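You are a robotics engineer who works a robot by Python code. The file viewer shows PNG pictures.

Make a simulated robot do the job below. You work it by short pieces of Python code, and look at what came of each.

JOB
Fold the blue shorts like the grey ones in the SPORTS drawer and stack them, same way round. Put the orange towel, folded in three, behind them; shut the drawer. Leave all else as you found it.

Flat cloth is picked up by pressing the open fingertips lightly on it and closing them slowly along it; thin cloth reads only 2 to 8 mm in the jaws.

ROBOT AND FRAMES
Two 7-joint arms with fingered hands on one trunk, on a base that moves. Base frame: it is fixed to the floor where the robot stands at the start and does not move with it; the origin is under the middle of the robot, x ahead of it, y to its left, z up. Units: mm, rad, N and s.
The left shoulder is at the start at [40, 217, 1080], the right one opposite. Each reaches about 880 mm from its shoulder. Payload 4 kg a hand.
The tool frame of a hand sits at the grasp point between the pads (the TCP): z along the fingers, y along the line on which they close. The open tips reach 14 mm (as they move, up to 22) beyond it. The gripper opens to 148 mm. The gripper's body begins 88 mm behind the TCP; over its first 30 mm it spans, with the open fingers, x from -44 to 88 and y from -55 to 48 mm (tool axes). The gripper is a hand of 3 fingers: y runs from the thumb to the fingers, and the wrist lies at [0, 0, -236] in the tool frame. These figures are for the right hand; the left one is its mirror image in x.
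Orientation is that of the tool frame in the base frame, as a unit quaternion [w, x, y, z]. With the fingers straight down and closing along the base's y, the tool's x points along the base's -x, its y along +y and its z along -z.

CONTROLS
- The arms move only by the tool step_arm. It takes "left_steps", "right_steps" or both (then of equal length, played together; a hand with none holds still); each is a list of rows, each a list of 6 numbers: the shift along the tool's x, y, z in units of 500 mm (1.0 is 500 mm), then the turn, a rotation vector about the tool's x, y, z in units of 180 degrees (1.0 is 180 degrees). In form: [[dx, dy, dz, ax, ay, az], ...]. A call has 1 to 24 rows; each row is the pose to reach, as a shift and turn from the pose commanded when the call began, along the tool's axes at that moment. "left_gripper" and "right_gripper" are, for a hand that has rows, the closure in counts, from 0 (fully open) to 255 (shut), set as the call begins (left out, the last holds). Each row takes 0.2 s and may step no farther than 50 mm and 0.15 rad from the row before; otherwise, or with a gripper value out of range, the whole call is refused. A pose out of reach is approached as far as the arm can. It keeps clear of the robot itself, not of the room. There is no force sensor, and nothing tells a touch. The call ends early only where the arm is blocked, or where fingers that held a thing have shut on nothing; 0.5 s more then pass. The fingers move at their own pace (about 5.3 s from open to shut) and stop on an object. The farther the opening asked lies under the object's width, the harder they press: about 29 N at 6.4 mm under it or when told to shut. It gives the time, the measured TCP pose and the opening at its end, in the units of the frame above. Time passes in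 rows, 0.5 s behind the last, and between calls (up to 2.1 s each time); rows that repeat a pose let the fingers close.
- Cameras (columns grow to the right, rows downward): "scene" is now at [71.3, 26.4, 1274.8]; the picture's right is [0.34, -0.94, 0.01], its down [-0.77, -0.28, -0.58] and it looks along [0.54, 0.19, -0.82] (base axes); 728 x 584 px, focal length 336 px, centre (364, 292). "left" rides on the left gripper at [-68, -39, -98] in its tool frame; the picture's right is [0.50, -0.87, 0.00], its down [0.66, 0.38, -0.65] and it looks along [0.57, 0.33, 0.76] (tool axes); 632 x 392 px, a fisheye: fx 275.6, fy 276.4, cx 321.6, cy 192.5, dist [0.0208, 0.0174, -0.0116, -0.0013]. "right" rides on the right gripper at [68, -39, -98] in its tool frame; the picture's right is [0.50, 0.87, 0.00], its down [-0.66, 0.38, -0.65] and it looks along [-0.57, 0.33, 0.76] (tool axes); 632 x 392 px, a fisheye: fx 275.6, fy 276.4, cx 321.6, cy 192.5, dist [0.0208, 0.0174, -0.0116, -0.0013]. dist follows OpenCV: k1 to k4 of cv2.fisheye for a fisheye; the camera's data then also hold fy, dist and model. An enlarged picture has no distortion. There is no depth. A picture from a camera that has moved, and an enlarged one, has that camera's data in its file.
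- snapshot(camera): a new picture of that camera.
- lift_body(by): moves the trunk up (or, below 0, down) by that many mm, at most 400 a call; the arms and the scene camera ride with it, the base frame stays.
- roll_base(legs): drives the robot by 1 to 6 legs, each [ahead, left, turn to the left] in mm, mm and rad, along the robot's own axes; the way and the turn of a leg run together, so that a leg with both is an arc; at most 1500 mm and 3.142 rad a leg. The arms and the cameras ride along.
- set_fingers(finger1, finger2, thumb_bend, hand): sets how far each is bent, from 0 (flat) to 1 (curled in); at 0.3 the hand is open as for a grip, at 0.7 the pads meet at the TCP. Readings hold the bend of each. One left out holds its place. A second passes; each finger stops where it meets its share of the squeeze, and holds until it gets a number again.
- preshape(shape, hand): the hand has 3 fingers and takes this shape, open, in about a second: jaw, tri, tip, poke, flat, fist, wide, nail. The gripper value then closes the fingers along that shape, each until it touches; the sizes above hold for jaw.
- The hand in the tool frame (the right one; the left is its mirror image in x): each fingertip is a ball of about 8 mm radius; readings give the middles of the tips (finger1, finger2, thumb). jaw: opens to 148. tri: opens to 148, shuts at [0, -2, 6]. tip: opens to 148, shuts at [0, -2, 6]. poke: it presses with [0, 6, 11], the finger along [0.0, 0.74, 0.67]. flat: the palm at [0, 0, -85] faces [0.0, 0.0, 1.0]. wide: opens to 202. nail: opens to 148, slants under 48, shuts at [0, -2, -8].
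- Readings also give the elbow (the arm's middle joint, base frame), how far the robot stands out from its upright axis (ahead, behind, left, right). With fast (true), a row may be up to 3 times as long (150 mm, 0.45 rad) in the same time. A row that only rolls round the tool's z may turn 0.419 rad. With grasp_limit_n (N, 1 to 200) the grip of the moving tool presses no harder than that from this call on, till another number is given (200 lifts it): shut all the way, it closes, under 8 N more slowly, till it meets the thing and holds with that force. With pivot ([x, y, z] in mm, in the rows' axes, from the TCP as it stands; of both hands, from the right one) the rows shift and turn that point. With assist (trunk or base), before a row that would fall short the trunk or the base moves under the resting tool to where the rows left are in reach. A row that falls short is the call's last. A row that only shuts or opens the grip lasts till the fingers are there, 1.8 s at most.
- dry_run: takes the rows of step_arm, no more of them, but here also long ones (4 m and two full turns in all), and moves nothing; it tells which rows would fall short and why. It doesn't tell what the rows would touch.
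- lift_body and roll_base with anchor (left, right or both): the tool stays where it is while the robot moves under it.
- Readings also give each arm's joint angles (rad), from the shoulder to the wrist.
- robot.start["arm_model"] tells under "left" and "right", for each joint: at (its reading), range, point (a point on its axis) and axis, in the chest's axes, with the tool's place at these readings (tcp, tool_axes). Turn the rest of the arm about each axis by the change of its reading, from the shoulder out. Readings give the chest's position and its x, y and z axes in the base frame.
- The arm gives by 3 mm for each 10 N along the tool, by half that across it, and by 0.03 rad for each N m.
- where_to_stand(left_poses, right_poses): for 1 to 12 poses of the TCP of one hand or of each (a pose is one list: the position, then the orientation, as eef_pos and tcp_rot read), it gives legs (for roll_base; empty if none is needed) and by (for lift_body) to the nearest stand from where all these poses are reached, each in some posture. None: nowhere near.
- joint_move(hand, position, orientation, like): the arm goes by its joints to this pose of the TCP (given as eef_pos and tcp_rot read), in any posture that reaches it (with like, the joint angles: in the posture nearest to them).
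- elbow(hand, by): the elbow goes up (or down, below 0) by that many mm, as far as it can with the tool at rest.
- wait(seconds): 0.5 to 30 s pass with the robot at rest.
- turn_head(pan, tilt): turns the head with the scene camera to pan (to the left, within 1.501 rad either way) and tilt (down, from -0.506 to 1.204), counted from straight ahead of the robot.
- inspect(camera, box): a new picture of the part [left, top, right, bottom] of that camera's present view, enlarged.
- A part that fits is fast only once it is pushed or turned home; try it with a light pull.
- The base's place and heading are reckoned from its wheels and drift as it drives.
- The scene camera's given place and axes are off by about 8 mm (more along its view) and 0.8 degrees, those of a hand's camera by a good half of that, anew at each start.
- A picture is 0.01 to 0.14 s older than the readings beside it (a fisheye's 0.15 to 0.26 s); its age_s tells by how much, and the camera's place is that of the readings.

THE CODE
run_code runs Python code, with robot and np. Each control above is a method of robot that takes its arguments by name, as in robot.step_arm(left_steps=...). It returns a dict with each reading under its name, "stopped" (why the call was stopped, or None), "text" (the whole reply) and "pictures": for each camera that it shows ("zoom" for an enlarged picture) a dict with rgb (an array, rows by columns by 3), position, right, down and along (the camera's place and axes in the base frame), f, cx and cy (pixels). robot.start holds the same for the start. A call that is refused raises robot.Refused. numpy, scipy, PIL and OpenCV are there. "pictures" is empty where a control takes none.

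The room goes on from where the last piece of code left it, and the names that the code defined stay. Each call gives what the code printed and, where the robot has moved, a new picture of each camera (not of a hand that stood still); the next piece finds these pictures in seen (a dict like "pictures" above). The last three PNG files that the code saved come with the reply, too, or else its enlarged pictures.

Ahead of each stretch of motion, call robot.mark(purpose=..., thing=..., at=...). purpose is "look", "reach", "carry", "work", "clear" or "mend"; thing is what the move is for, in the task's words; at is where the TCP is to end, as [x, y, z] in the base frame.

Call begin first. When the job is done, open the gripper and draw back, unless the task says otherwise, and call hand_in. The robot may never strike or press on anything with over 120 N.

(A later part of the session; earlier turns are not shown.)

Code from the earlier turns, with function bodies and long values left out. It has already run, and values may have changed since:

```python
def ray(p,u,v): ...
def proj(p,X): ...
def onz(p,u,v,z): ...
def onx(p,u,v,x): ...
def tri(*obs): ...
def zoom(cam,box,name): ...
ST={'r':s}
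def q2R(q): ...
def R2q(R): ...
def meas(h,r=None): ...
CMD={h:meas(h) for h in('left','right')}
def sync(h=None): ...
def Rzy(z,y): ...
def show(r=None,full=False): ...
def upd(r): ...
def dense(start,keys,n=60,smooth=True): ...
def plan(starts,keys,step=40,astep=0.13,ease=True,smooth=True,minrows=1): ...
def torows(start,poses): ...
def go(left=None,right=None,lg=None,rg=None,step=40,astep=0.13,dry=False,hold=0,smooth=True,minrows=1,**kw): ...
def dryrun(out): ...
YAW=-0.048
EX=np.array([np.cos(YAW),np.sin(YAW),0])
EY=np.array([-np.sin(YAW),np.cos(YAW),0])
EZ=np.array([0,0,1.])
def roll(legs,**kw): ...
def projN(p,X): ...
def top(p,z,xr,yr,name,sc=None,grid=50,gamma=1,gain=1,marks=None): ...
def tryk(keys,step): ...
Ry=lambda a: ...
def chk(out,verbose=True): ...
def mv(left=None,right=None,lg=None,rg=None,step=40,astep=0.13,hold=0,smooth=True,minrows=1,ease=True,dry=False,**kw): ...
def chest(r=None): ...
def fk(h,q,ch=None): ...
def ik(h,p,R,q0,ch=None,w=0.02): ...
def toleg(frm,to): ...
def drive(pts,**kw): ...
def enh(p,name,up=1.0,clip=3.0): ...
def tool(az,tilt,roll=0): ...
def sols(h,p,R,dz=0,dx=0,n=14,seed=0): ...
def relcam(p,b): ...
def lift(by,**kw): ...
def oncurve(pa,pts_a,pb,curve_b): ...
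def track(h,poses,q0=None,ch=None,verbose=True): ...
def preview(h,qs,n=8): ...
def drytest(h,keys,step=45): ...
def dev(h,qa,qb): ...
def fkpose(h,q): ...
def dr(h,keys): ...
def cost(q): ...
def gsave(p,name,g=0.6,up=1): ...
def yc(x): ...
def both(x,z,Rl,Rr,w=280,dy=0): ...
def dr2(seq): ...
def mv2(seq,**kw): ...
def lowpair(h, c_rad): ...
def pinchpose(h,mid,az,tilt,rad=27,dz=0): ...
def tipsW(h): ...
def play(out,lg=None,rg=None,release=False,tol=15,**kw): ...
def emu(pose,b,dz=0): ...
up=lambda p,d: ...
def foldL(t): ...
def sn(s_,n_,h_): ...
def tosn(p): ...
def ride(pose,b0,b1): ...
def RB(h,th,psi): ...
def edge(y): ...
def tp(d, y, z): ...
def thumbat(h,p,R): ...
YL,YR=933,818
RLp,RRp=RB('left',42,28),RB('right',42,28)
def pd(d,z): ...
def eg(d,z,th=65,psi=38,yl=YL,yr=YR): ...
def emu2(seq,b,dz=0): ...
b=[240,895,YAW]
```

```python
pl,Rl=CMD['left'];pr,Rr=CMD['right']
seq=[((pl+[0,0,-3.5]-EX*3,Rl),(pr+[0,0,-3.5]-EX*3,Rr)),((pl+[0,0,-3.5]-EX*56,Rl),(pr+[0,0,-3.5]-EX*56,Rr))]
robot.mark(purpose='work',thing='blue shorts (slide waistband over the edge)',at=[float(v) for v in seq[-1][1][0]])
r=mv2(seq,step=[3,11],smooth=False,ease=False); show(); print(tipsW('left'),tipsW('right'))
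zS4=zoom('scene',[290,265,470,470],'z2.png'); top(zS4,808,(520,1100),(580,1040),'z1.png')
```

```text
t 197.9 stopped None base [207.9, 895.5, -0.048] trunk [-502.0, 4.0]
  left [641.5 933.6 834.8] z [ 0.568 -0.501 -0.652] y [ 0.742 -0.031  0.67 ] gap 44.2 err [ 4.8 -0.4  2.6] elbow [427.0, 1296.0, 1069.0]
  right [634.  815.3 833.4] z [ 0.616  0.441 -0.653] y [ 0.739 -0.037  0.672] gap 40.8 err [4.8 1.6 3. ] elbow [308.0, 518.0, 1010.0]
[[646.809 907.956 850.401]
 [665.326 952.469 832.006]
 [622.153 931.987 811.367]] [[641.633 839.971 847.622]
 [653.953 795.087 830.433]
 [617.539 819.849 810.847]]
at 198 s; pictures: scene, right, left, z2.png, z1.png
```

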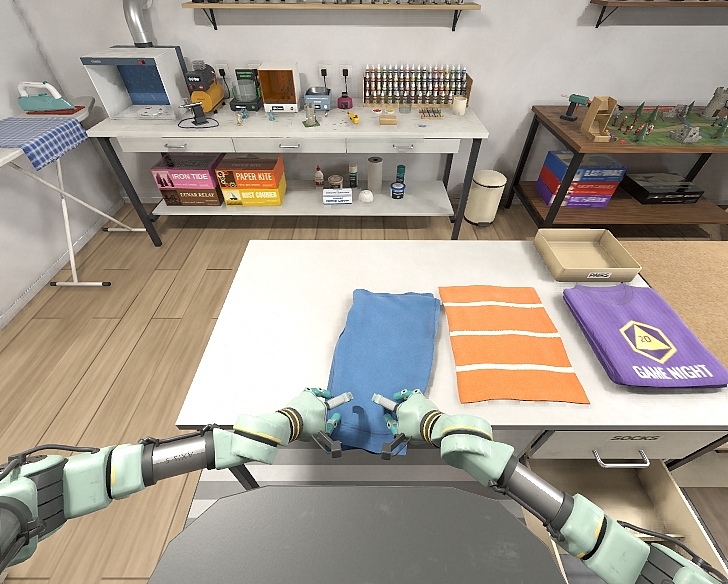

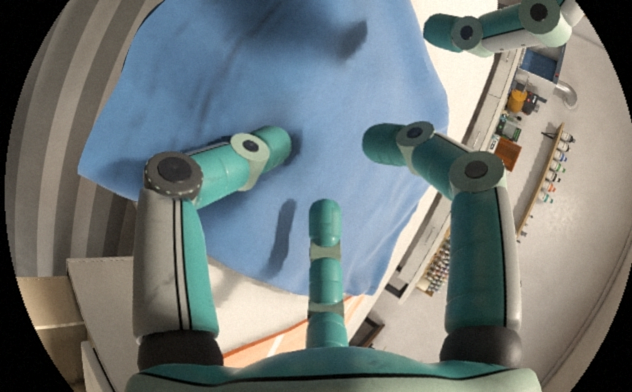

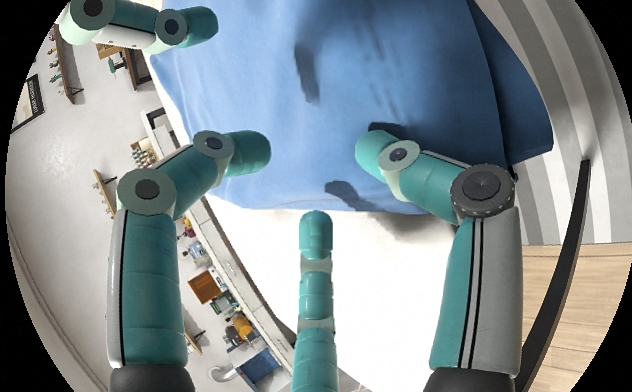

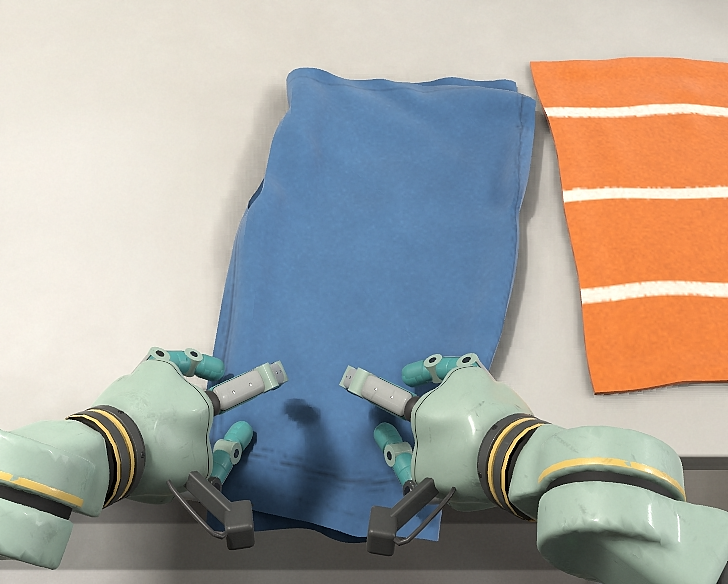

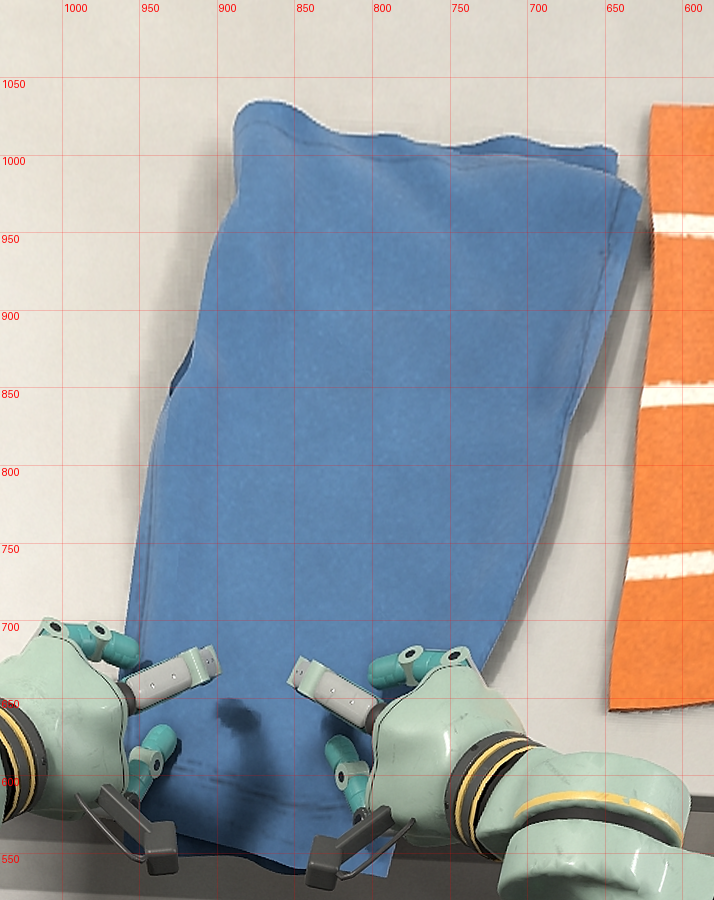

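```python
robot.mark(purpose='reach',thing='blue shorts (waistband, all layers)',at=[float(v) for v in eg(-14,812)[1][0]])
pl,Rl=CMD['left'];pr,Rr=CMD['right']
r=mv2([((pl+[0,0,25],Rl),(pr+[0,0,25],Rr)),eg(8,885,55,34)],step=[18,20],lg=120,rg=120)
r=drive([[112,900,YAW]]); sync(); show(full=True)
r=mv2([eg(-85,818)],step=25); show()
```

```text
[[-96.105  -0.111   0.   ]]
t 202.6 stopped None base [110.2, 898.1, -0.052] trunk [-501.0, 4.0]
  left [523.2 937.2 882.4] z [ 0.652 -0.591 -0.475] y [ 0.575 -0.024  0.818] gap 78.0 err [0. 0. 0.] elbow [290.0, 1326.0, 1063.0]
    tips [[-39.9, 22.6, 6.6], [39.4, 22.8, 5.9], [-0.1, -47.3, 6.5]] bend [0.49, 0.49, 0.49] q [0.398, 0.719, -1.3, 1.96, -0.152, -0.677, 1.651]
  right [516.1 822.8 883. ] z [ 0.706  0.522 -0.478] y [ 0.575 -0.03   0.818] gap 78.3 err [0. 0. 0.] elbow [171.0, 501.0, 1014.0]
    tips [[41.1, 23.0, 6.3], [-40.1, 24.2, 6.7], [0.1, -47.0, 5.6]] bend [0.49, 0.49, 0.49] q [0.075, 0.569, -0.817, 1.965, 0.278, -0.637, 0.923]
t 204.8 stopped None base [110.3, 898.1, -0.052] trunk [-501.0, 4.0]
  left [520.8 937.3 821. ] z [ 0.686 -0.644 -0.337] y [ 0.425 -0.021  0.905] gap 78.0 err [-0.7  0.2  3. ] elbow [211.0, 1281.0, 1010.0]
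  right [515.3 821.5 819.6] z [ 0.744  0.581 -0.329] y [ 0.419 -0.023  0.908] gap 78.3 err [-0.7 -0.6  1.6] elbow [152.0, 528.0, 998.0]
at 205 s; pictures: scene, right, left
```

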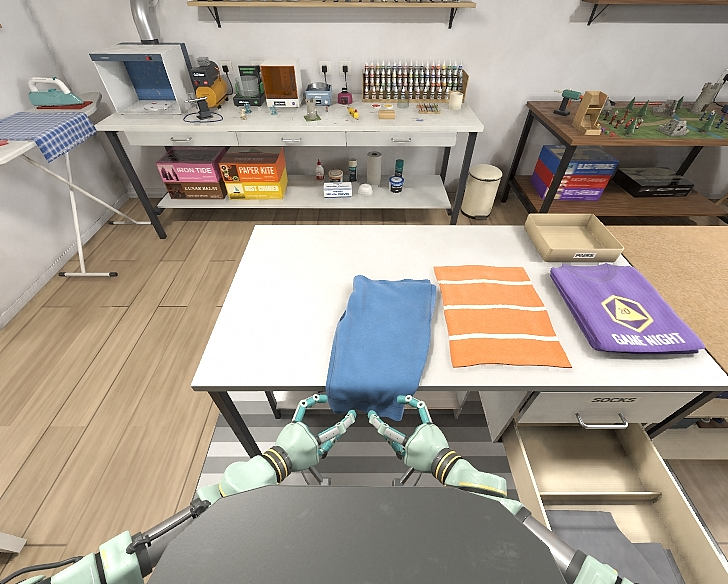

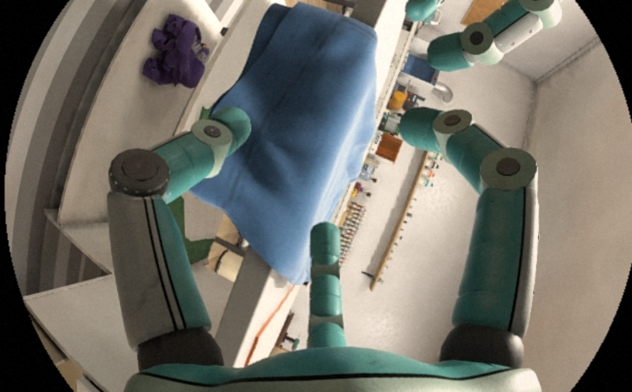

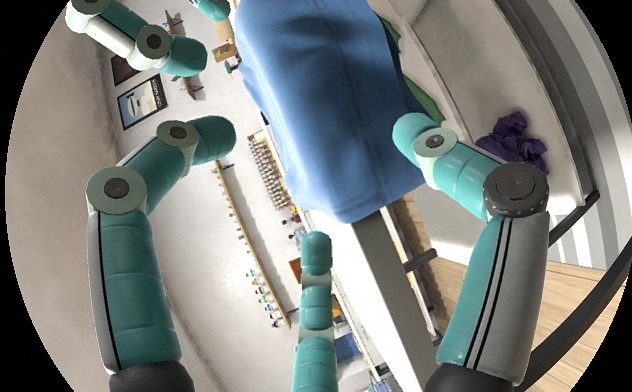

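```python
P19=seen['scene'];L19=seen['left'];R19=seen['right']
zS5=zoom('scene',[305,360,435,450],'z1.png'); gsave(zS5,'z1.png',0.7,1.3)
zr=zoom('right',[170,0,400,300],'z2.png'); gsave(zr,'z2.png',0.6,1.3)
zl=zoom('left',[230,0,470,260],'z3.png'); gsave(zl,'z3.png',0.6,1.3)
print('hem',onz(P19,357,276,812),onz(P19,430,280,805))
```

```text
hem [991.784 876.628 812.   ] [968.317 642.209 805.   ]
at 205 s; pictures: z1.png, z2.png, z3.png
```

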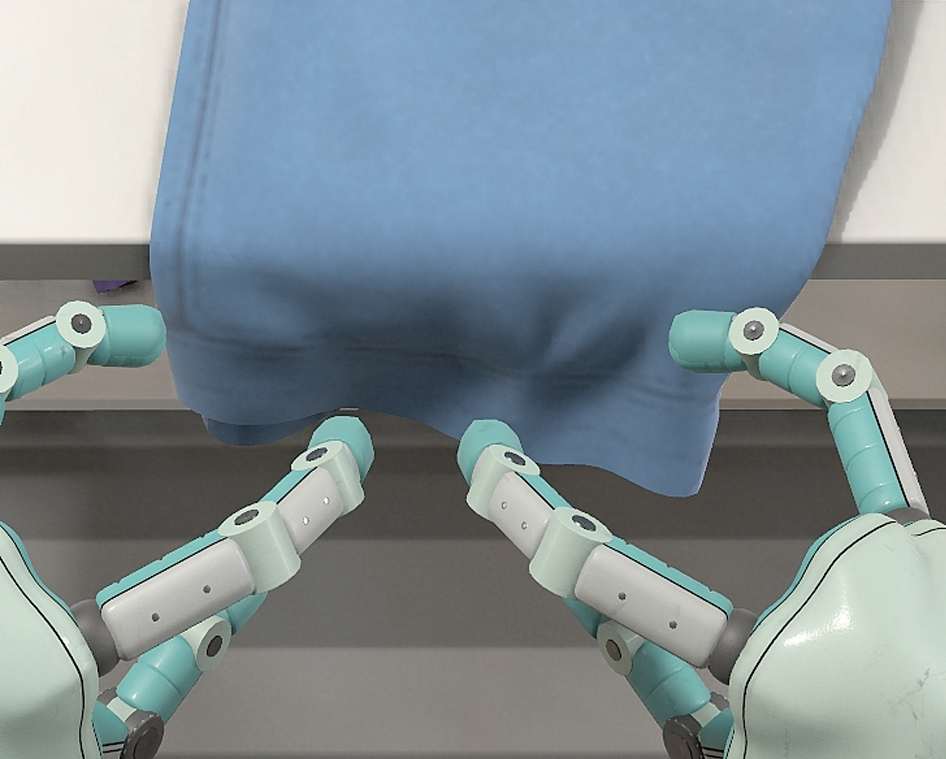

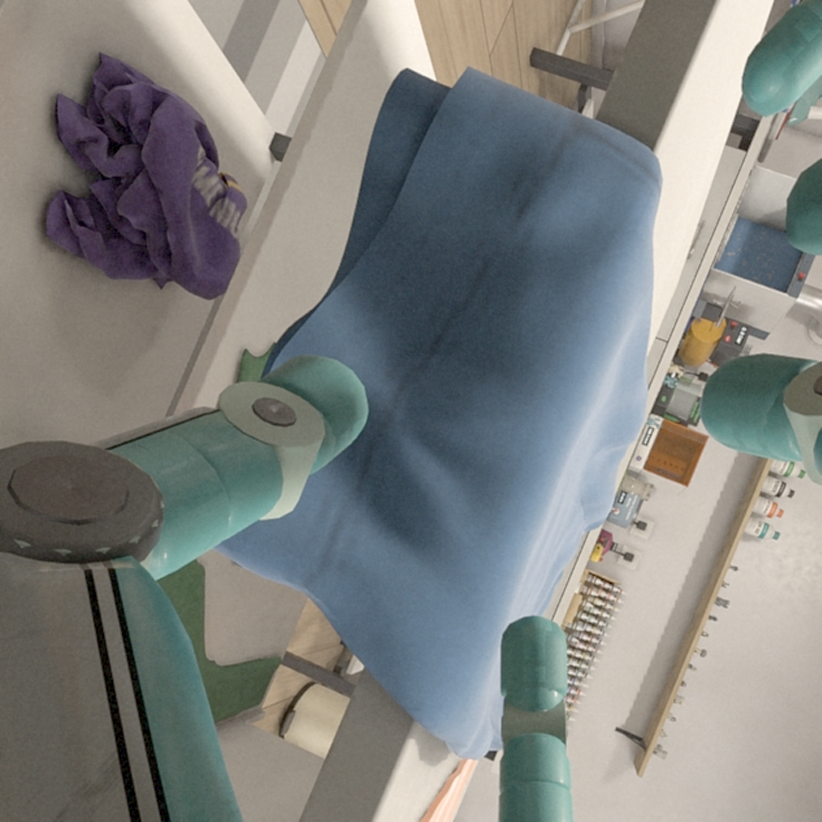

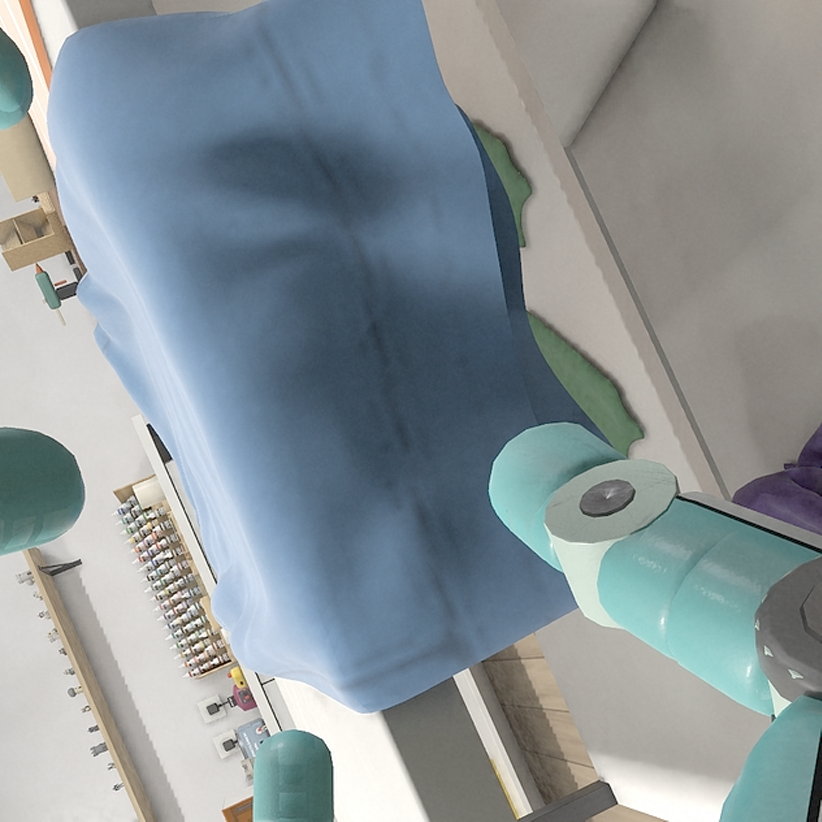

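```python
k=1.3
def T3(*o): 
    X,e=tri(*[(p,u/k,v/k) for p,u,v in o]); return X.round(0),e,'d',round(float((X-[edge(X[1]),X[1],0])@EX))
print('junction',T3((zr,578,128),(zS5,190,325),(zl,452,650)))
print('outer corner',T3((zr,470,68),(zS5,188,408)))
print('inner corner',T3((zr,405,70),(zS5,212,440)))
print('W corner',T3((zr,222,550),(zS5,695,496)))
print('W notch',T3((zr,305,593),(zS5,720,385)))
C=oncurve(zl,np.array([(420,0),(440,70),(475,140),(490,230),(505,300),(530,410)])/k,zS5,np.array([(188,408),(240,423),(300,418),(350,408),(410,420),(470,440),(540,463),(600,468),(650,490),(695,496)])/k)
Pn=robot.snapshot(camera='scene')['pictures']['scene']; print('diff',np.abs(Pn['rgb'][270:420,320:440].astype(int)-P19['rgb'][270:420,320:440]).mean())
```

```text
junction (array([592., 956., 775.]), [2.0, 1.3, 3.0], 'd', -15)
outer corner (array([583., 958., 733.]), [1.3, 1.3], 'd', -24)
inner corner (array([582., 950., 713.]), [2.0, 2.0], 'd', -25)
W corner (array([537., 787., 745.]), [1.5, 1.5], 'd', -62)
W notch (array([571., 776., 755.]), [0.3, 0.3], 'd', -28)
[323.077   0.   ] [549. 806. 729.] [0.2, 0.2]
[338.462  53.846] [557. 818. 727.] [0.0, 0.0]
[365.385 107.692] [560. 837. 724.] [0.2, 0.2]
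[376.923 176.923] [567. 858. 727.] [0.0, 0.0]
[388.462 230.769] [574. 875. 728.] [0.0, 0.0]
[407.692 315.385] [581. 904. 731.] [0.2, 0.2]
diff 1.0529444444444445
at 205 s; pictures: none, as the robot has not moved
```

```python
RLs,RRs=RB('left',135,60),RB('right',135,60)
gL=np.array([572,931,756.]); gR=np.array([567,810,754.])
def side(o,dz=0,dx=0): return (gL+EY*o+[dx,0,dz],RLs),(gR-EY*o+[dx,0,dz],RRs)
b=list(ST['r']['robot x, y, heading'])
seq=[((np.array([515,975,790.]),RB('left',100,50)),(np.array([505,765,790.]),RB('right',100,50))),side(70,-8,-8),side(0),
     eg(-60,830,90,55,yl=931,yr=810),eg(-90,980,50,50,yl=931,yr=810),eg(-70,1090,15,50,yl=931,yr=810),eg(60,1040,0,50,yl=931,yr=810)]
for dz in (-200,-250):
    print(dz,dr2(emu2(seq,b,dz)))
    print(dz,dr2(emu2([eg(150,980,0,50),eg(240,850,-10,45)],[230,895,YAW],dz)))
```

```text
-200 ['left hand would fall short: row 5, 6, 7 (row 5: joint 4, 7 at its end (1 is at the shoulder); short by 32.0 mm and 0.14 rad; another posture of the arm reaches the last p', 'right hand would fall short: row 5 (row 5: joint 4 at its end (1 is at the shoulder); short by 26.0 mm and 0.122 rad; another posture of the arm reaches the last pose; wi']
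-200 ['every row is in reach']
-250 ['left hand would fall short: row 5, 6, 7 (row 5: joint 4, 7 at its end (1 is at the shoulder); short by 63.0 mm and 0.279 rad; another posture of the arm reaches the last ', 'right hand would fall short: row 5, 6 (row 5: joint 4 at its end (1 is at the shoulder); short by 59.0 mm and 0.262 rad; another posture of the arm reaches the last pose;']
-250 ['every row is in reach']
at 205 s; pictures: scene
```

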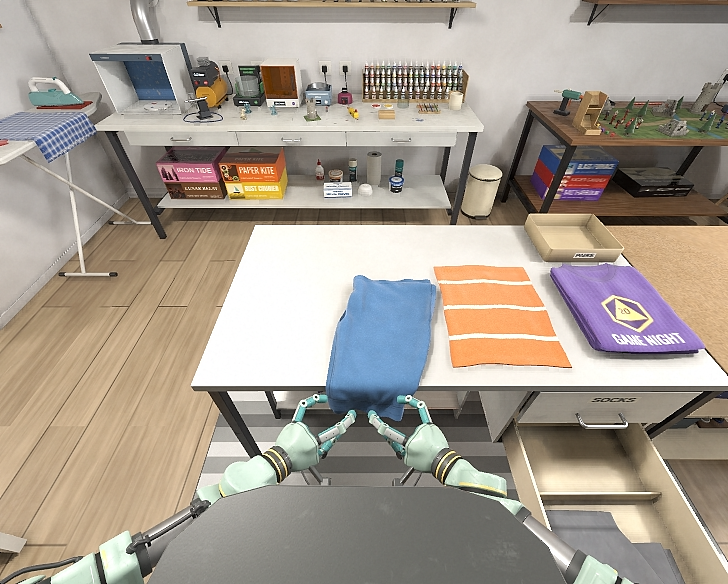

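```python
def e2(d,z,th,psi): return eg(d,z,th,psi,yl=931,yr=810)
pre=[((np.array([515,975,790.]),RB('left',100,50)),(np.array([505,765,790.]),RB('right',100,50))),side(70,-8,-8),side(0)]
for dz in (-160,-190):
  for mid in ([e2(-70,820,80,40),e2(-70,940,50,35),e2(-40,1070,25,40)],[e2(-60,830,90,55),e2(-50,950,45,45),e2(-30,1070,20,45)],[e2(-70,800,100,40),e2(-80,880,60,30),e2(-60,980,40,30),e2(-30,1070,25,35)]):
    print(dz,dr2(emu2(pre+mid+[e2(60,1030,10,42),e2(130,880,0,42)],b,dz)))
```

```text
-160 ['left hand would fall short: row 5, 6 (row 5: joint 4 at its end (1 is at the shoulder); short by 17.0 mm and 0.07 rad; another posture of the arm reaches the last pose; w', 'right hand would fall short: row 5 (row 5: joint 4 at its end (1 is at the shoulder); short by 14.0 mm and 0.052 rad; another posture of the arm reaches the last pose; wi']
-160 ['every row is in reach']
-160 ['left hand would fall short: row 6, 7 (row 6: joint 4 at its end (1 is at the shoulder); short by 87.0 mm and 0.297 rad; another posture of the arm reaches the last pose; ', 'right hand would fall short: row 6, 7 (row 6: joint 4 at its end (1 is at the shoulder); short by 87.0 mm and 0.297 rad; another posture of the arm reaches the last pose;']
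-190 ['left hand would fall short: row 5, 6 (row 5: joint 4 at its end (1 is at the shoulder); short by 43.0 mm and 0.192 rad; another posture of the arm reaches the last pose; ', 'right hand would fall short: row 5, 6 (row 5: joint 4 at its end (1 is at the shoulder); short by 41.0 mm and 0.192 rad; another posture of the arm reaches the last pose;']
-190 ['every row is in reach']
-190 ['left hand would fall short: row 5, 6, 7, 8 (row 5: joint 4 at its end (1 is at the shoulder); short by 9.0 mm and 0.07 rad; another posture of the arm reaches the last po', 'right hand would fall short: row 5, 6, 7, 8 (row 5: joint 4 at its end (1 is at the shoulder); short by 9.0 mm and 0.07 rad; another posture of the arm reaches the last p']
at 205 s; pictures: scene
```

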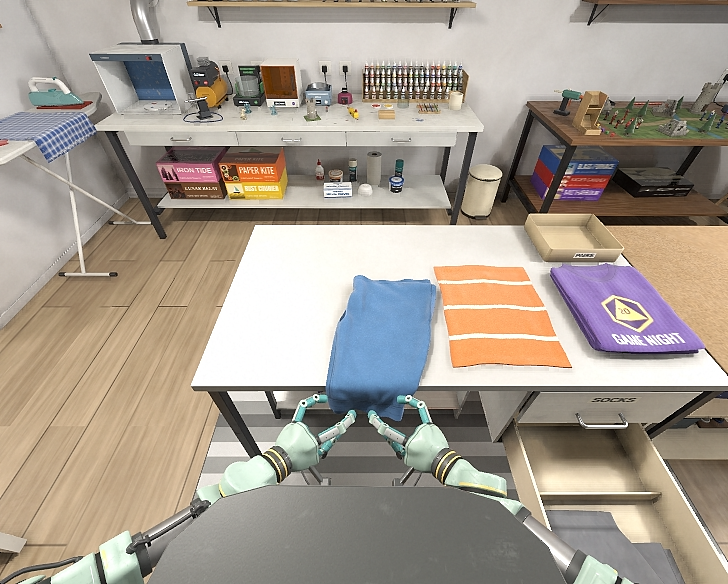

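```python
robot.mark(purpose='reach',thing='blue shorts (waistband, all layers)',at=[float(v) for v in gR])
r=lift(-170,anchor='both'); print(r['stopped']); show()
r=mv2(pre[:2],step=25,lg=95,rg=95); show(full=True); print(tipsW('left'),tipsW('right'))
```

```text
None
t 207.9 stopped None base [110.3, 898.1, -0.052] trunk [-331.0, 174.0]
  left [520.5 937.7 822.2] z [ 0.686 -0.644 -0.337] y [ 0.425 -0.021  0.905] gap 78.0 err [-1.   0.6  4.2] elbow [295.0, 1355.0, 923.0]
  right [515.5 821.6 820.9] z [ 0.744  0.581 -0.329] y [ 0.419 -0.023  0.908] gap 78.3 err [-0.5 -0.5  2.9] elbow [177.0, 471.0, 865.0]
t 210.9 stopped None base [110.3, 898.1, -0.052] trunk [-331.0, 174.0]
  left [ 565.9 1001.3  751.2] z [ 0.313 -0.882  0.353] y [-0.708  0.031  0.706] gap 91.8 err [-1.5  0.4  3.2] elbow [283.0, 1206.0, 829.0]
    tips [[-46.9, 27.5, 5.9], [46.9, 27.0, 6.1], [0.3, -54.1, 5.8]] bend [0.45, 0.45, 0.45] q [0.265, 0.297, -0.297, 0.792, -1.18, 1.745, -0.323]
  right [555.2 739.8 747.7] z [0.395 0.849 0.351] y [-0.708  0.038  0.706] gap 92.3 err [-0.4 -0.3  1.7] elbow [270.0, 548.0, 847.0]
    tips [[47.1, 26.4, 6.2], [-47.0, 27.0, 6.2], [-0.5, -53.9, 6.9]] bend [0.45, 0.45, 0.45] q [0.353, 0.405, -0.672, 0.721, -0.813, 1.723, -0.457]
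[[ 518.593  974.861  743.871]
 [ 578.394 1018.828  801.225]
 [ 606.199  994.67   715.247]] [[511.379 770.887 739.507]
 [566.074 721.305 797.861]
 [596.361 743.363 712.399]]
at 211 s; pictures: scene, right, left
```

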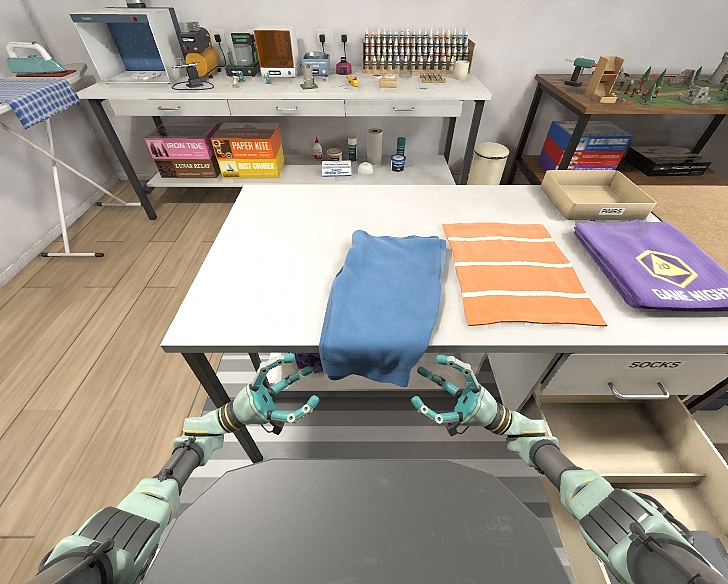

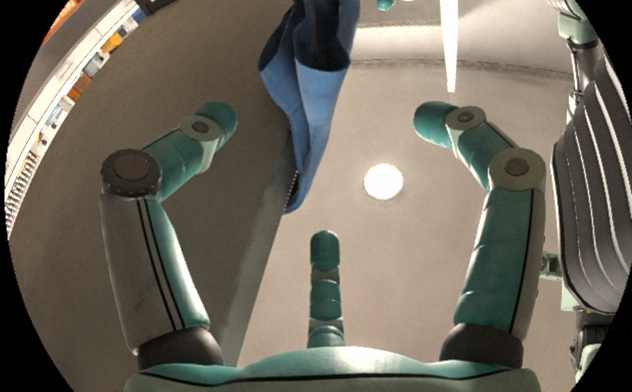

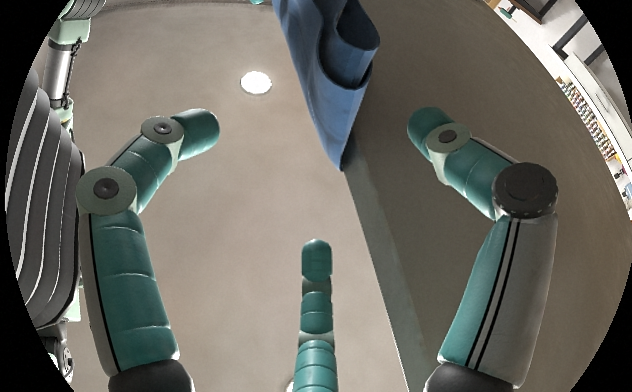

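```python
R20=seen['right'];L20=seen['left'];P20=seen['scene']
def ony(p,u,v,y):
    o,d=ray(p,u,v); return (o+d*(y-o[1])/d[1]).round(0)
print('R cam',R20['position'])
for n,q in [('W2',(259,68)),('W2 b',(266,48)),('W1 a',(348,66)),('W1 b',(297,62))]: print(n,[ony(R20,*q,y) for y in (785,795,805)])
for n,q in [('in',(379,45)),('out',(372,70)),('out near',(322,70))]: print(n,[ony(L20,*q,y) for y in (945,955)])
zr=zoom('right',[230,0,400,220],'z2.png'); gsave(zr,'z2.png',0.6,1.3)
zl=zoom('left',[250,0,420,180],'z3.png'); gsave(zl,'z3.png',0.6,1.3)
```

```text
R cam [504.3 690.6 643.4]
W2 [array([596., 785., 716.]), array([605., 795., 724.]), array([615., 805., 732.])]
W2 b [array([585., 785., 705.]), array([593., 795., 711.]), array([602., 805., 718.])]
W1 a [array([548., 785., 719.]), array([552., 795., 727.]), array([557., 805., 735.])]
W1 b [array([572., 785., 715.]), array([579., 795., 723.]), array([586., 805., 730.])]
in [array([597., 945., 710.]), array([590., 955., 705.])]
out [array([601., 945., 727.]), array([593., 955., 720.])]
out near [array([573., 945., 732.]), array([568., 955., 724.])]
at 211 s; pictures: z2.png, z3.png
```

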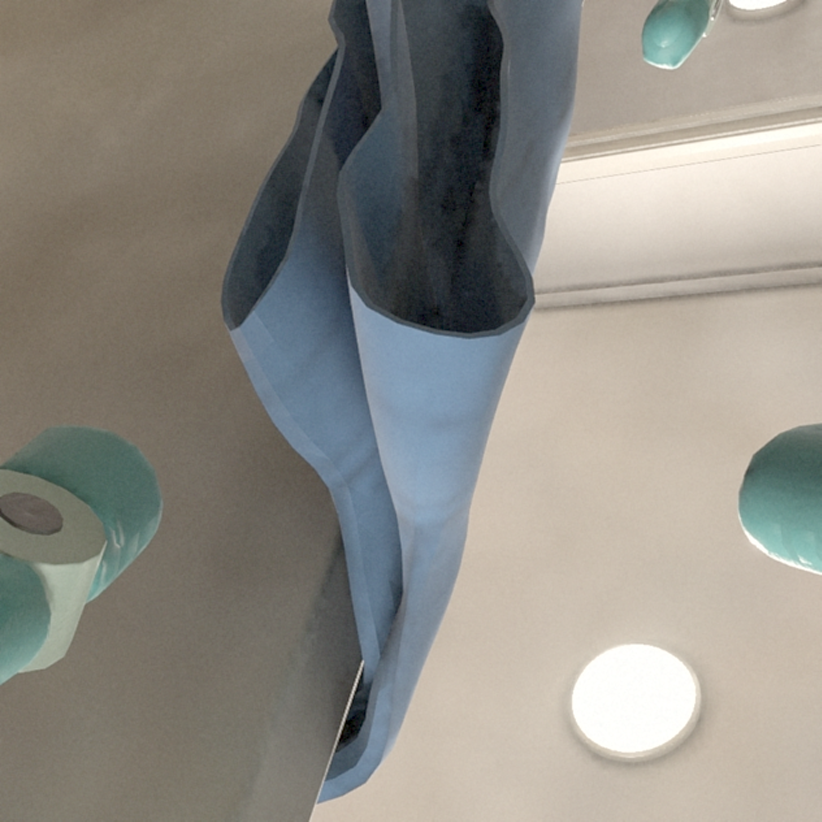

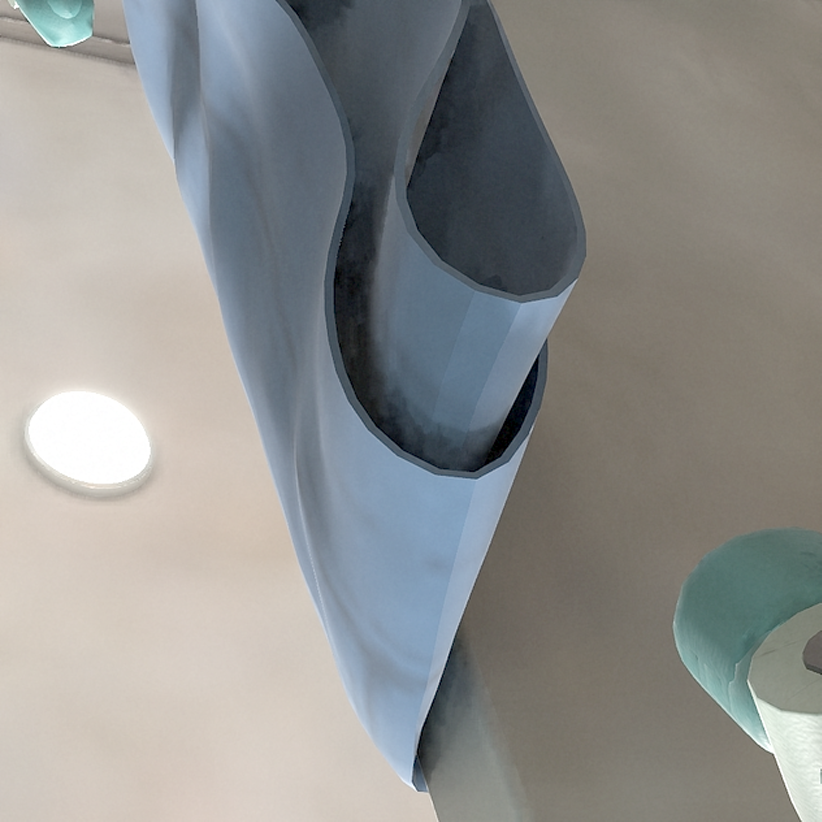

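```python
RLs,RRs=RB('left',157,70),RB('right',157,70)
gL=np.array([580,932,754.]); gR=np.array([575,812,752.])
seq=[side(50,-3,-2),side(0)]
post=[e2(-60,830,90,55),e2(-50,950,45,45),e2(-30,1070,20,45),e2(60,1030,10,42),e2(130,880,0,42)]
res=dr2(seq+post); print(res)
if res==['every row is in reach']:
    r=mv2(seq,step=[20,14]); show(full=True); print(tipsW('left'),tipsW('right'))
```

```text
['every row is in reach']
t 213.1 stopped None base [110.3, 898.1, -0.052] trunk [-331.0, 174.0]
  left [578.7 931.5 756.5] z [ 0.096 -0.946  0.308] y [-0.919  0.035  0.393] gap 91.8 err [-1.3 -0.5  2.5] elbow [356.0, 1164.0, 856.0]
    tips [[-46.9, 27.5, 5.9], [46.9, 27.0, 6.1], [0.3, -54.1, 5.8]] bend [0.45, 0.45, 0.45] q [0.497, 0.204, -0.482, 0.522, -1.332, 1.92, -0.824]
  right [574.6 812.3 754.1] z [0.188 0.933 0.307] y [-0.918  0.055  0.394] gap 92.3 err [-0.4  0.3  2.1] elbow [343.0, 603.0, 868.0]
    tips [[47.1, 26.4, 6.2], [-47.0, 27.0, 6.2], [-0.5, -53.9, 6.9]] bend [0.45, 0.45, 0.45] q [0.567, 0.243, -0.801, 0.433, -1.038, 1.934, -0.922]
[[536.043 911.802 728.517]
 [572.444 941.727 809.623]
 [629.077 924.236 737.266]] [[535.037 836.301 725.595]
 [567.459 802.844 807.354]
 [625.528 815.591 735.431]]
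at 213 s; pictures: scene, right, left
```

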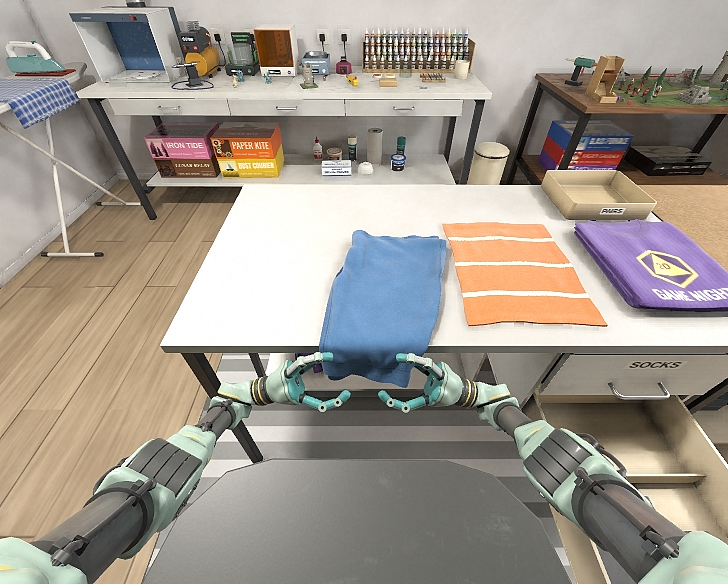

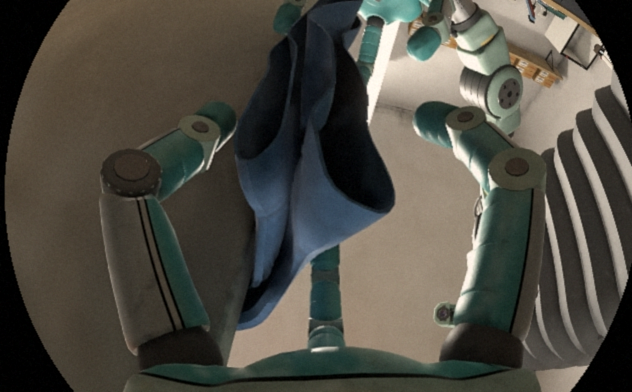

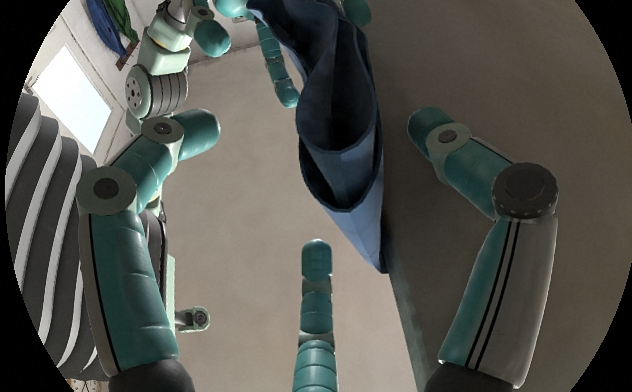

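```python
r=mv2([side(-2,-1,1)],lg=255,rg=255,minrows=16,ease=False); show(full=True)
```

```text
t 220.8 stopped None base [110.3, 898.1, -0.052] trunk [-331.0, 174.0]
  left [580.3 930.7 756.3] z [ 0.097 -0.947  0.307] y [-0.919  0.033  0.393] gap 0.0 err [-0.6  0.7  3.3] elbow [359.0, 1162.0, 858.0]
    tips [[-10.3, 8.9, 5.6], [8.6, 7.4, 6.8], [-0.5, -6.6, 6.7]] bend [0.67, 0.67, 0.7] q [0.506, 0.199, -0.485, 0.503, -1.333, 1.927, -0.834]
  right [576.2 813.3 753. ] z [0.192 0.932 0.306] y [-0.917  0.059  0.394] gap 0.0 err [ 0.1 -0.7  2. ] elbow [347.0, 608.0, 870.0]
    tips [[9.5, 8.9, 6.4], [-9.1, 10.7, 6.0], [-0.3, -4.7, 7.1]] bend [0.68, 0.67, 0.7] q [0.579, 0.23, -0.808, 0.398, -1.044, 1.953, -0.942]
at 221 s; pictures: scene, right, left
```

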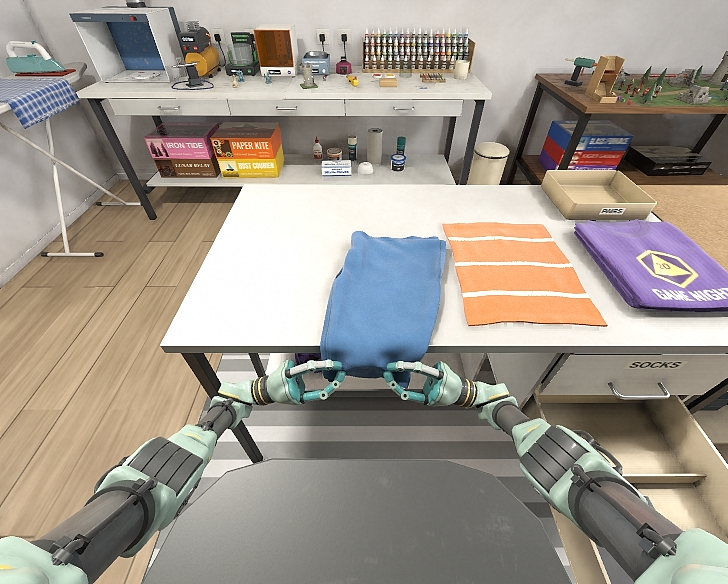

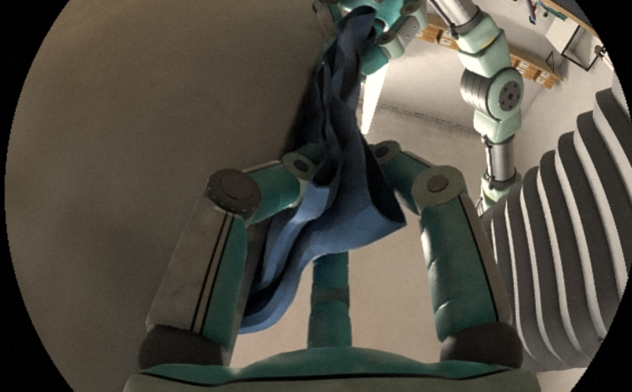

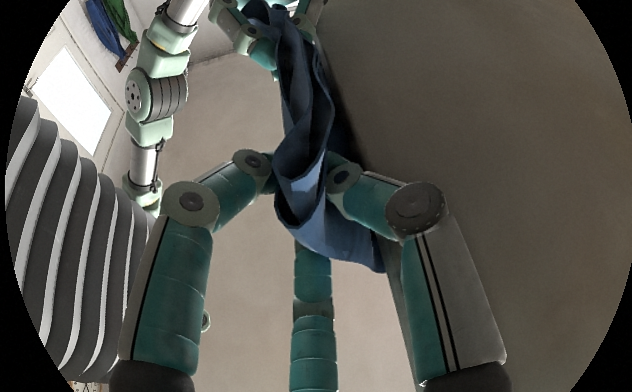

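```python
def e2(d,z,th,psi,dy=0): return eg(d,z,th,psi,yl=931+dy,yr=810+dy)
seq=[e2(-68,768,135,64),e2(-75,835,90,55),e2(-55,950,45,45),e2(-35,1050,22,45)]
robot.mark(purpose='work',thing='blue shorts (cross fold)',at=[float(v) for v in seq[-1][1][0]])
r=mv2(seq,step=22); show(full=True)
P21=robot.snapshot(camera='scene')['pictures']['scene']
zS5=zoom('scene',[270,160,490,380],'z1.png'); gsave(zS5,'z1.png',0.8)
```

```text
t 226.7 stopped None base [110.3, 898.1, -0.052] trunk [-331.0, 174.0]
  left [ 567.1  932.4 1050.6] z [ 0.23  -0.717 -0.658] y [ 0.924 -0.052  0.379] gap 0.0 err [-4.2 -0.3  0.6] elbow [436.0, 1345.0, 1104.0]
    tips [[-10.9, 7.4, 5.8], [6.9, 8.7, 6.1], [-0.5, -6.6, 6.7]] bend [0.68, 0.69, 0.7] q [1.307, 0.806, -1.087, 2.108, 1.881, -1.253, 1.447]
  right [ 563.   811.1 1049.8] z [ 0.296  0.694 -0.656] y [ 0.926 -0.041  0.375] gap 0.0 err [-2.5 -0.6 -0.2] elbow [378.0, 405.0, 1157.0]
    tips [[8.2, 7.3, 6.3], [-6.8, 8.8, 5.9], [-0.3, -4.7, 7.1]] bend [0.68, 0.68, 0.7] q [1.538, 0.883, -1.405, 2.096, 1.902, -0.997, 1.318]
at 227 s; pictures: scene, right, left, z1.png
```

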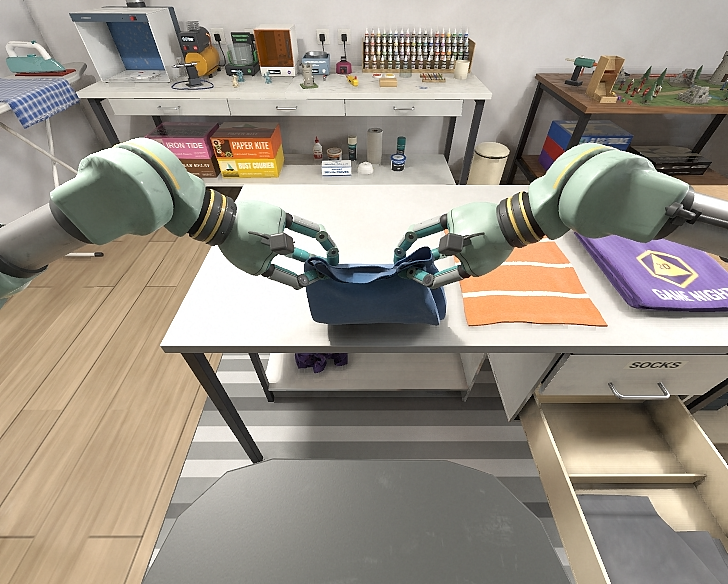

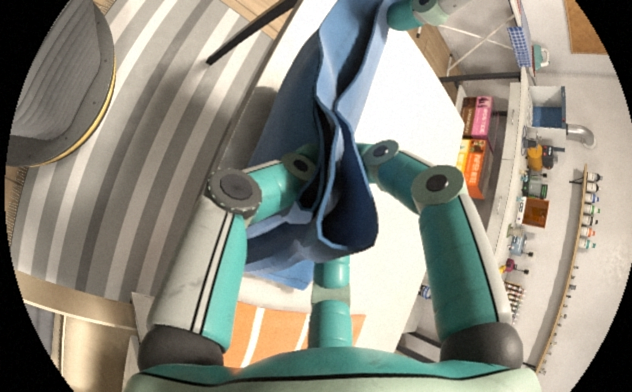

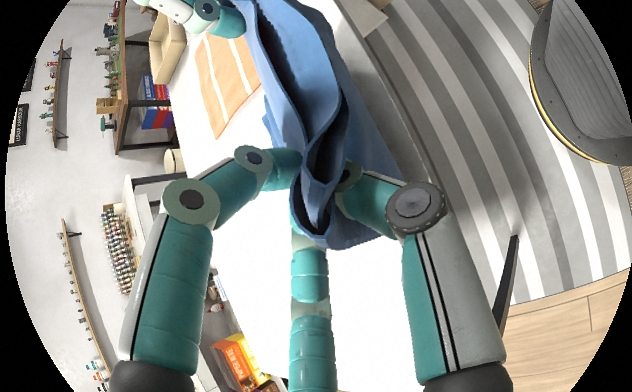

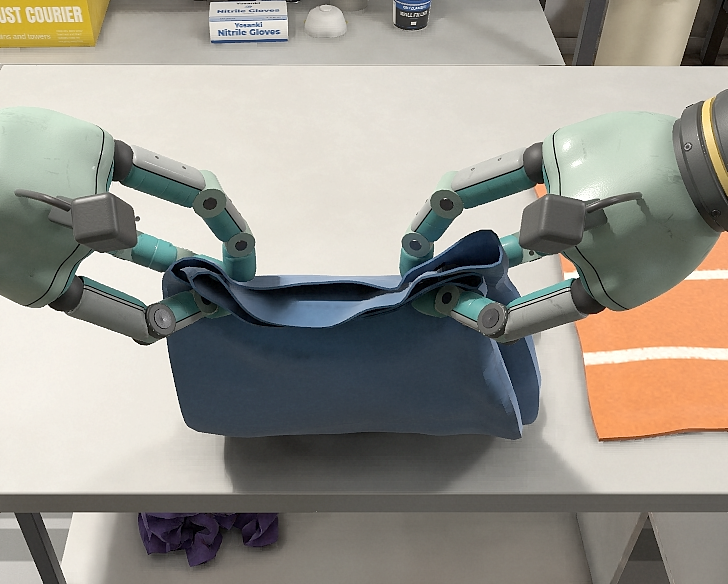

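```python
R21=seen['right'];L21=seen['left']
def dd(X): X=np.array(X); return X.round(0),round(float((X-[edge(X[1]),X[1],0])@EX))
top(R21,805,(560,900),(580,1000),'z1.png',grid=50)
top(L21,805,(560,900),(580,1000),'z2.png',grid=50)
print('bottom',dd(onz(zS5,350,433,803)),dd(onz(zS5,190,430,803)),dd(onz(zS5,520,438,803)))
zr=zoom('right',[220,200,400,320],'z3.png')
```

```text
bottom (array([662., 847., 803.]), 59) (array([672., 979., 803.]), 63) (array([649., 708., 803.]), 53)
at 227 s; pictures: z1.png, z2.png, z3.png
```

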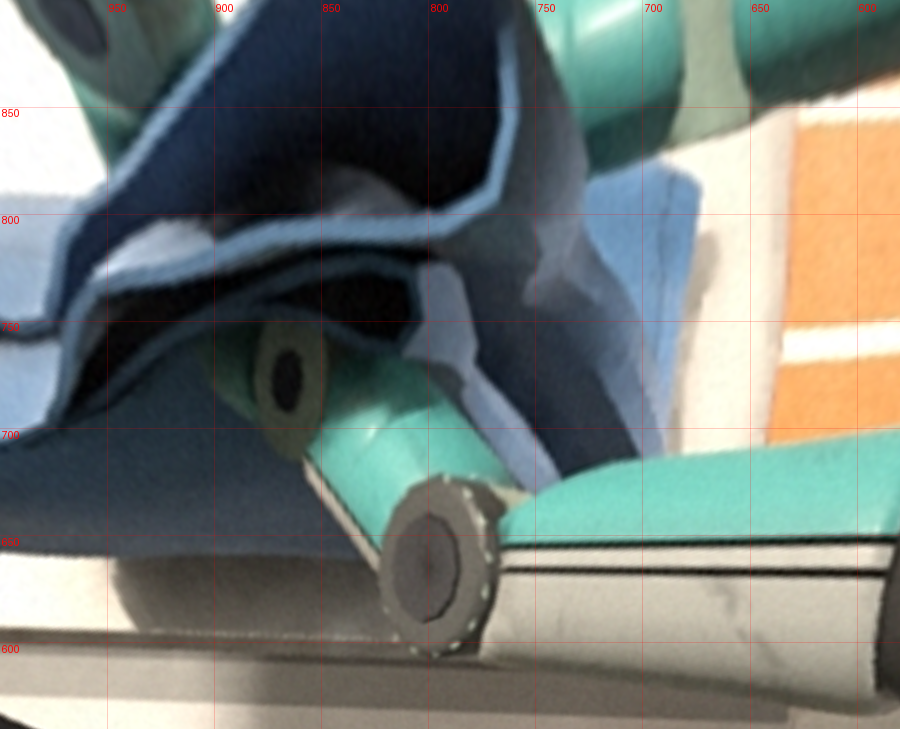

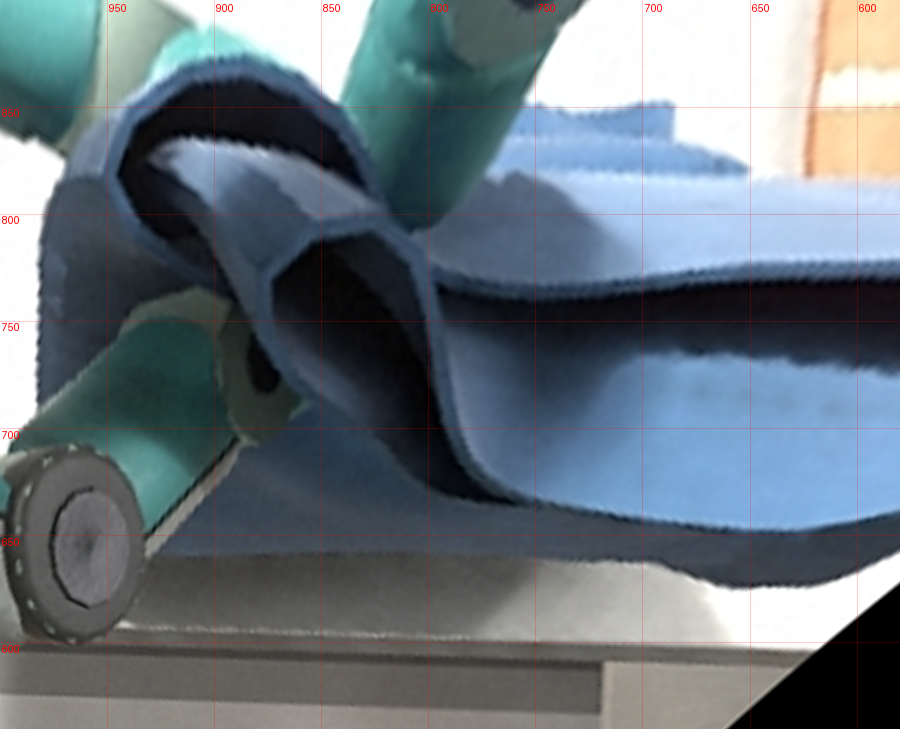

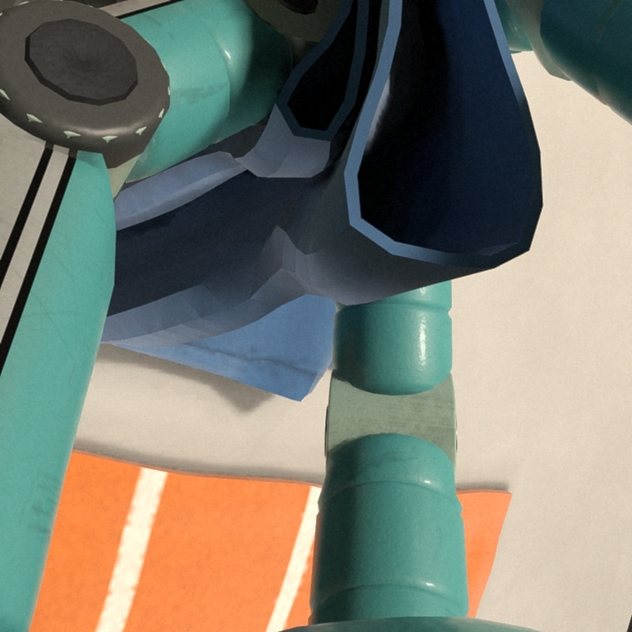

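```python
b=[270,892,YAW]
fin=[e2(228,945,2,45,-4),e2(272,856,-12,45,-4)]
print(dr2(emu2([e2(150,1020,15,45)]+fin,b)))
robot.mark(purpose='work',thing='blue shorts (cross fold)',at=[float(v) for v in fin[-1][1][0]])
r=mv2([e2(-5,1022,15,45)],step=22)
r=drive([b]); sync(); show()
r=mv2(fin,step=22); show(full=True)
zS5=zoom('scene',[260,260,490,470],'z2.png'); gsave(zS5,'z2.png',0.8); top(zS5,825,(600,1000),(620,1020),'z1.png')
```

```text
['every row is in reach']
[[159.805   1.889   0.004]]
t 230.3 stopped None base [268.7, 892.8, -0.05] trunk [-331.0, 174.0]
  left [ 757.9  926.5 1022.7] z [ 0.147 -0.714 -0.684] y [ 0.965 -0.048  0.257] gap 0.0 err [0. 0. 0.] elbow [605.0, 1324.0, 1093.0]
  right [ 754.   805.5 1021.5] z [ 0.209  0.699 -0.684] y [ 0.966 -0.04   0.255] gap 0.0 err [0. 0. 0.] elbow [556.0, 418.0, 1144.0]
t 233.4 stopped None base [268.6, 892.8, -0.05] trunk [-331.0, 174.0]
  left [876.9 913.7 856.9] z [-0.164 -0.701 -0.694] y [ 0.98  -0.036 -0.195] gap 0.0 err [-0.9 -0.2  0.9] elbow [664.0, 1146.0, 1051.0]
    tips [[-10.8, 5.8, 6.0], [6.9, 8.7, 6.1], [-0.1, -6.4, 6.7]] bend [0.68, 0.69, 0.7] q [1.232, 0.223, -1.159, 0.565, 2.454, -1.712, 0.808]
  right [871.6 793.1 856.4] z [-0.103  0.711 -0.696] y [ 0.979 -0.051 -0.196] gap 0.0 err [-0.4  0.2  0.4] elbow [639.0, 593.0, 1061.0]
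    tips [[8.2, 7.3, 6.3], [-6.5, 8.8, 5.7], [-0.3, -4.7, 7.1]] bend [0.68, 0.69, 0.7] q [1.271, 0.26, -1.318, 0.541, 2.604, -1.698, 0.744]
at 234 s; pictures: scene, right, left, z2.png, z1.png
```

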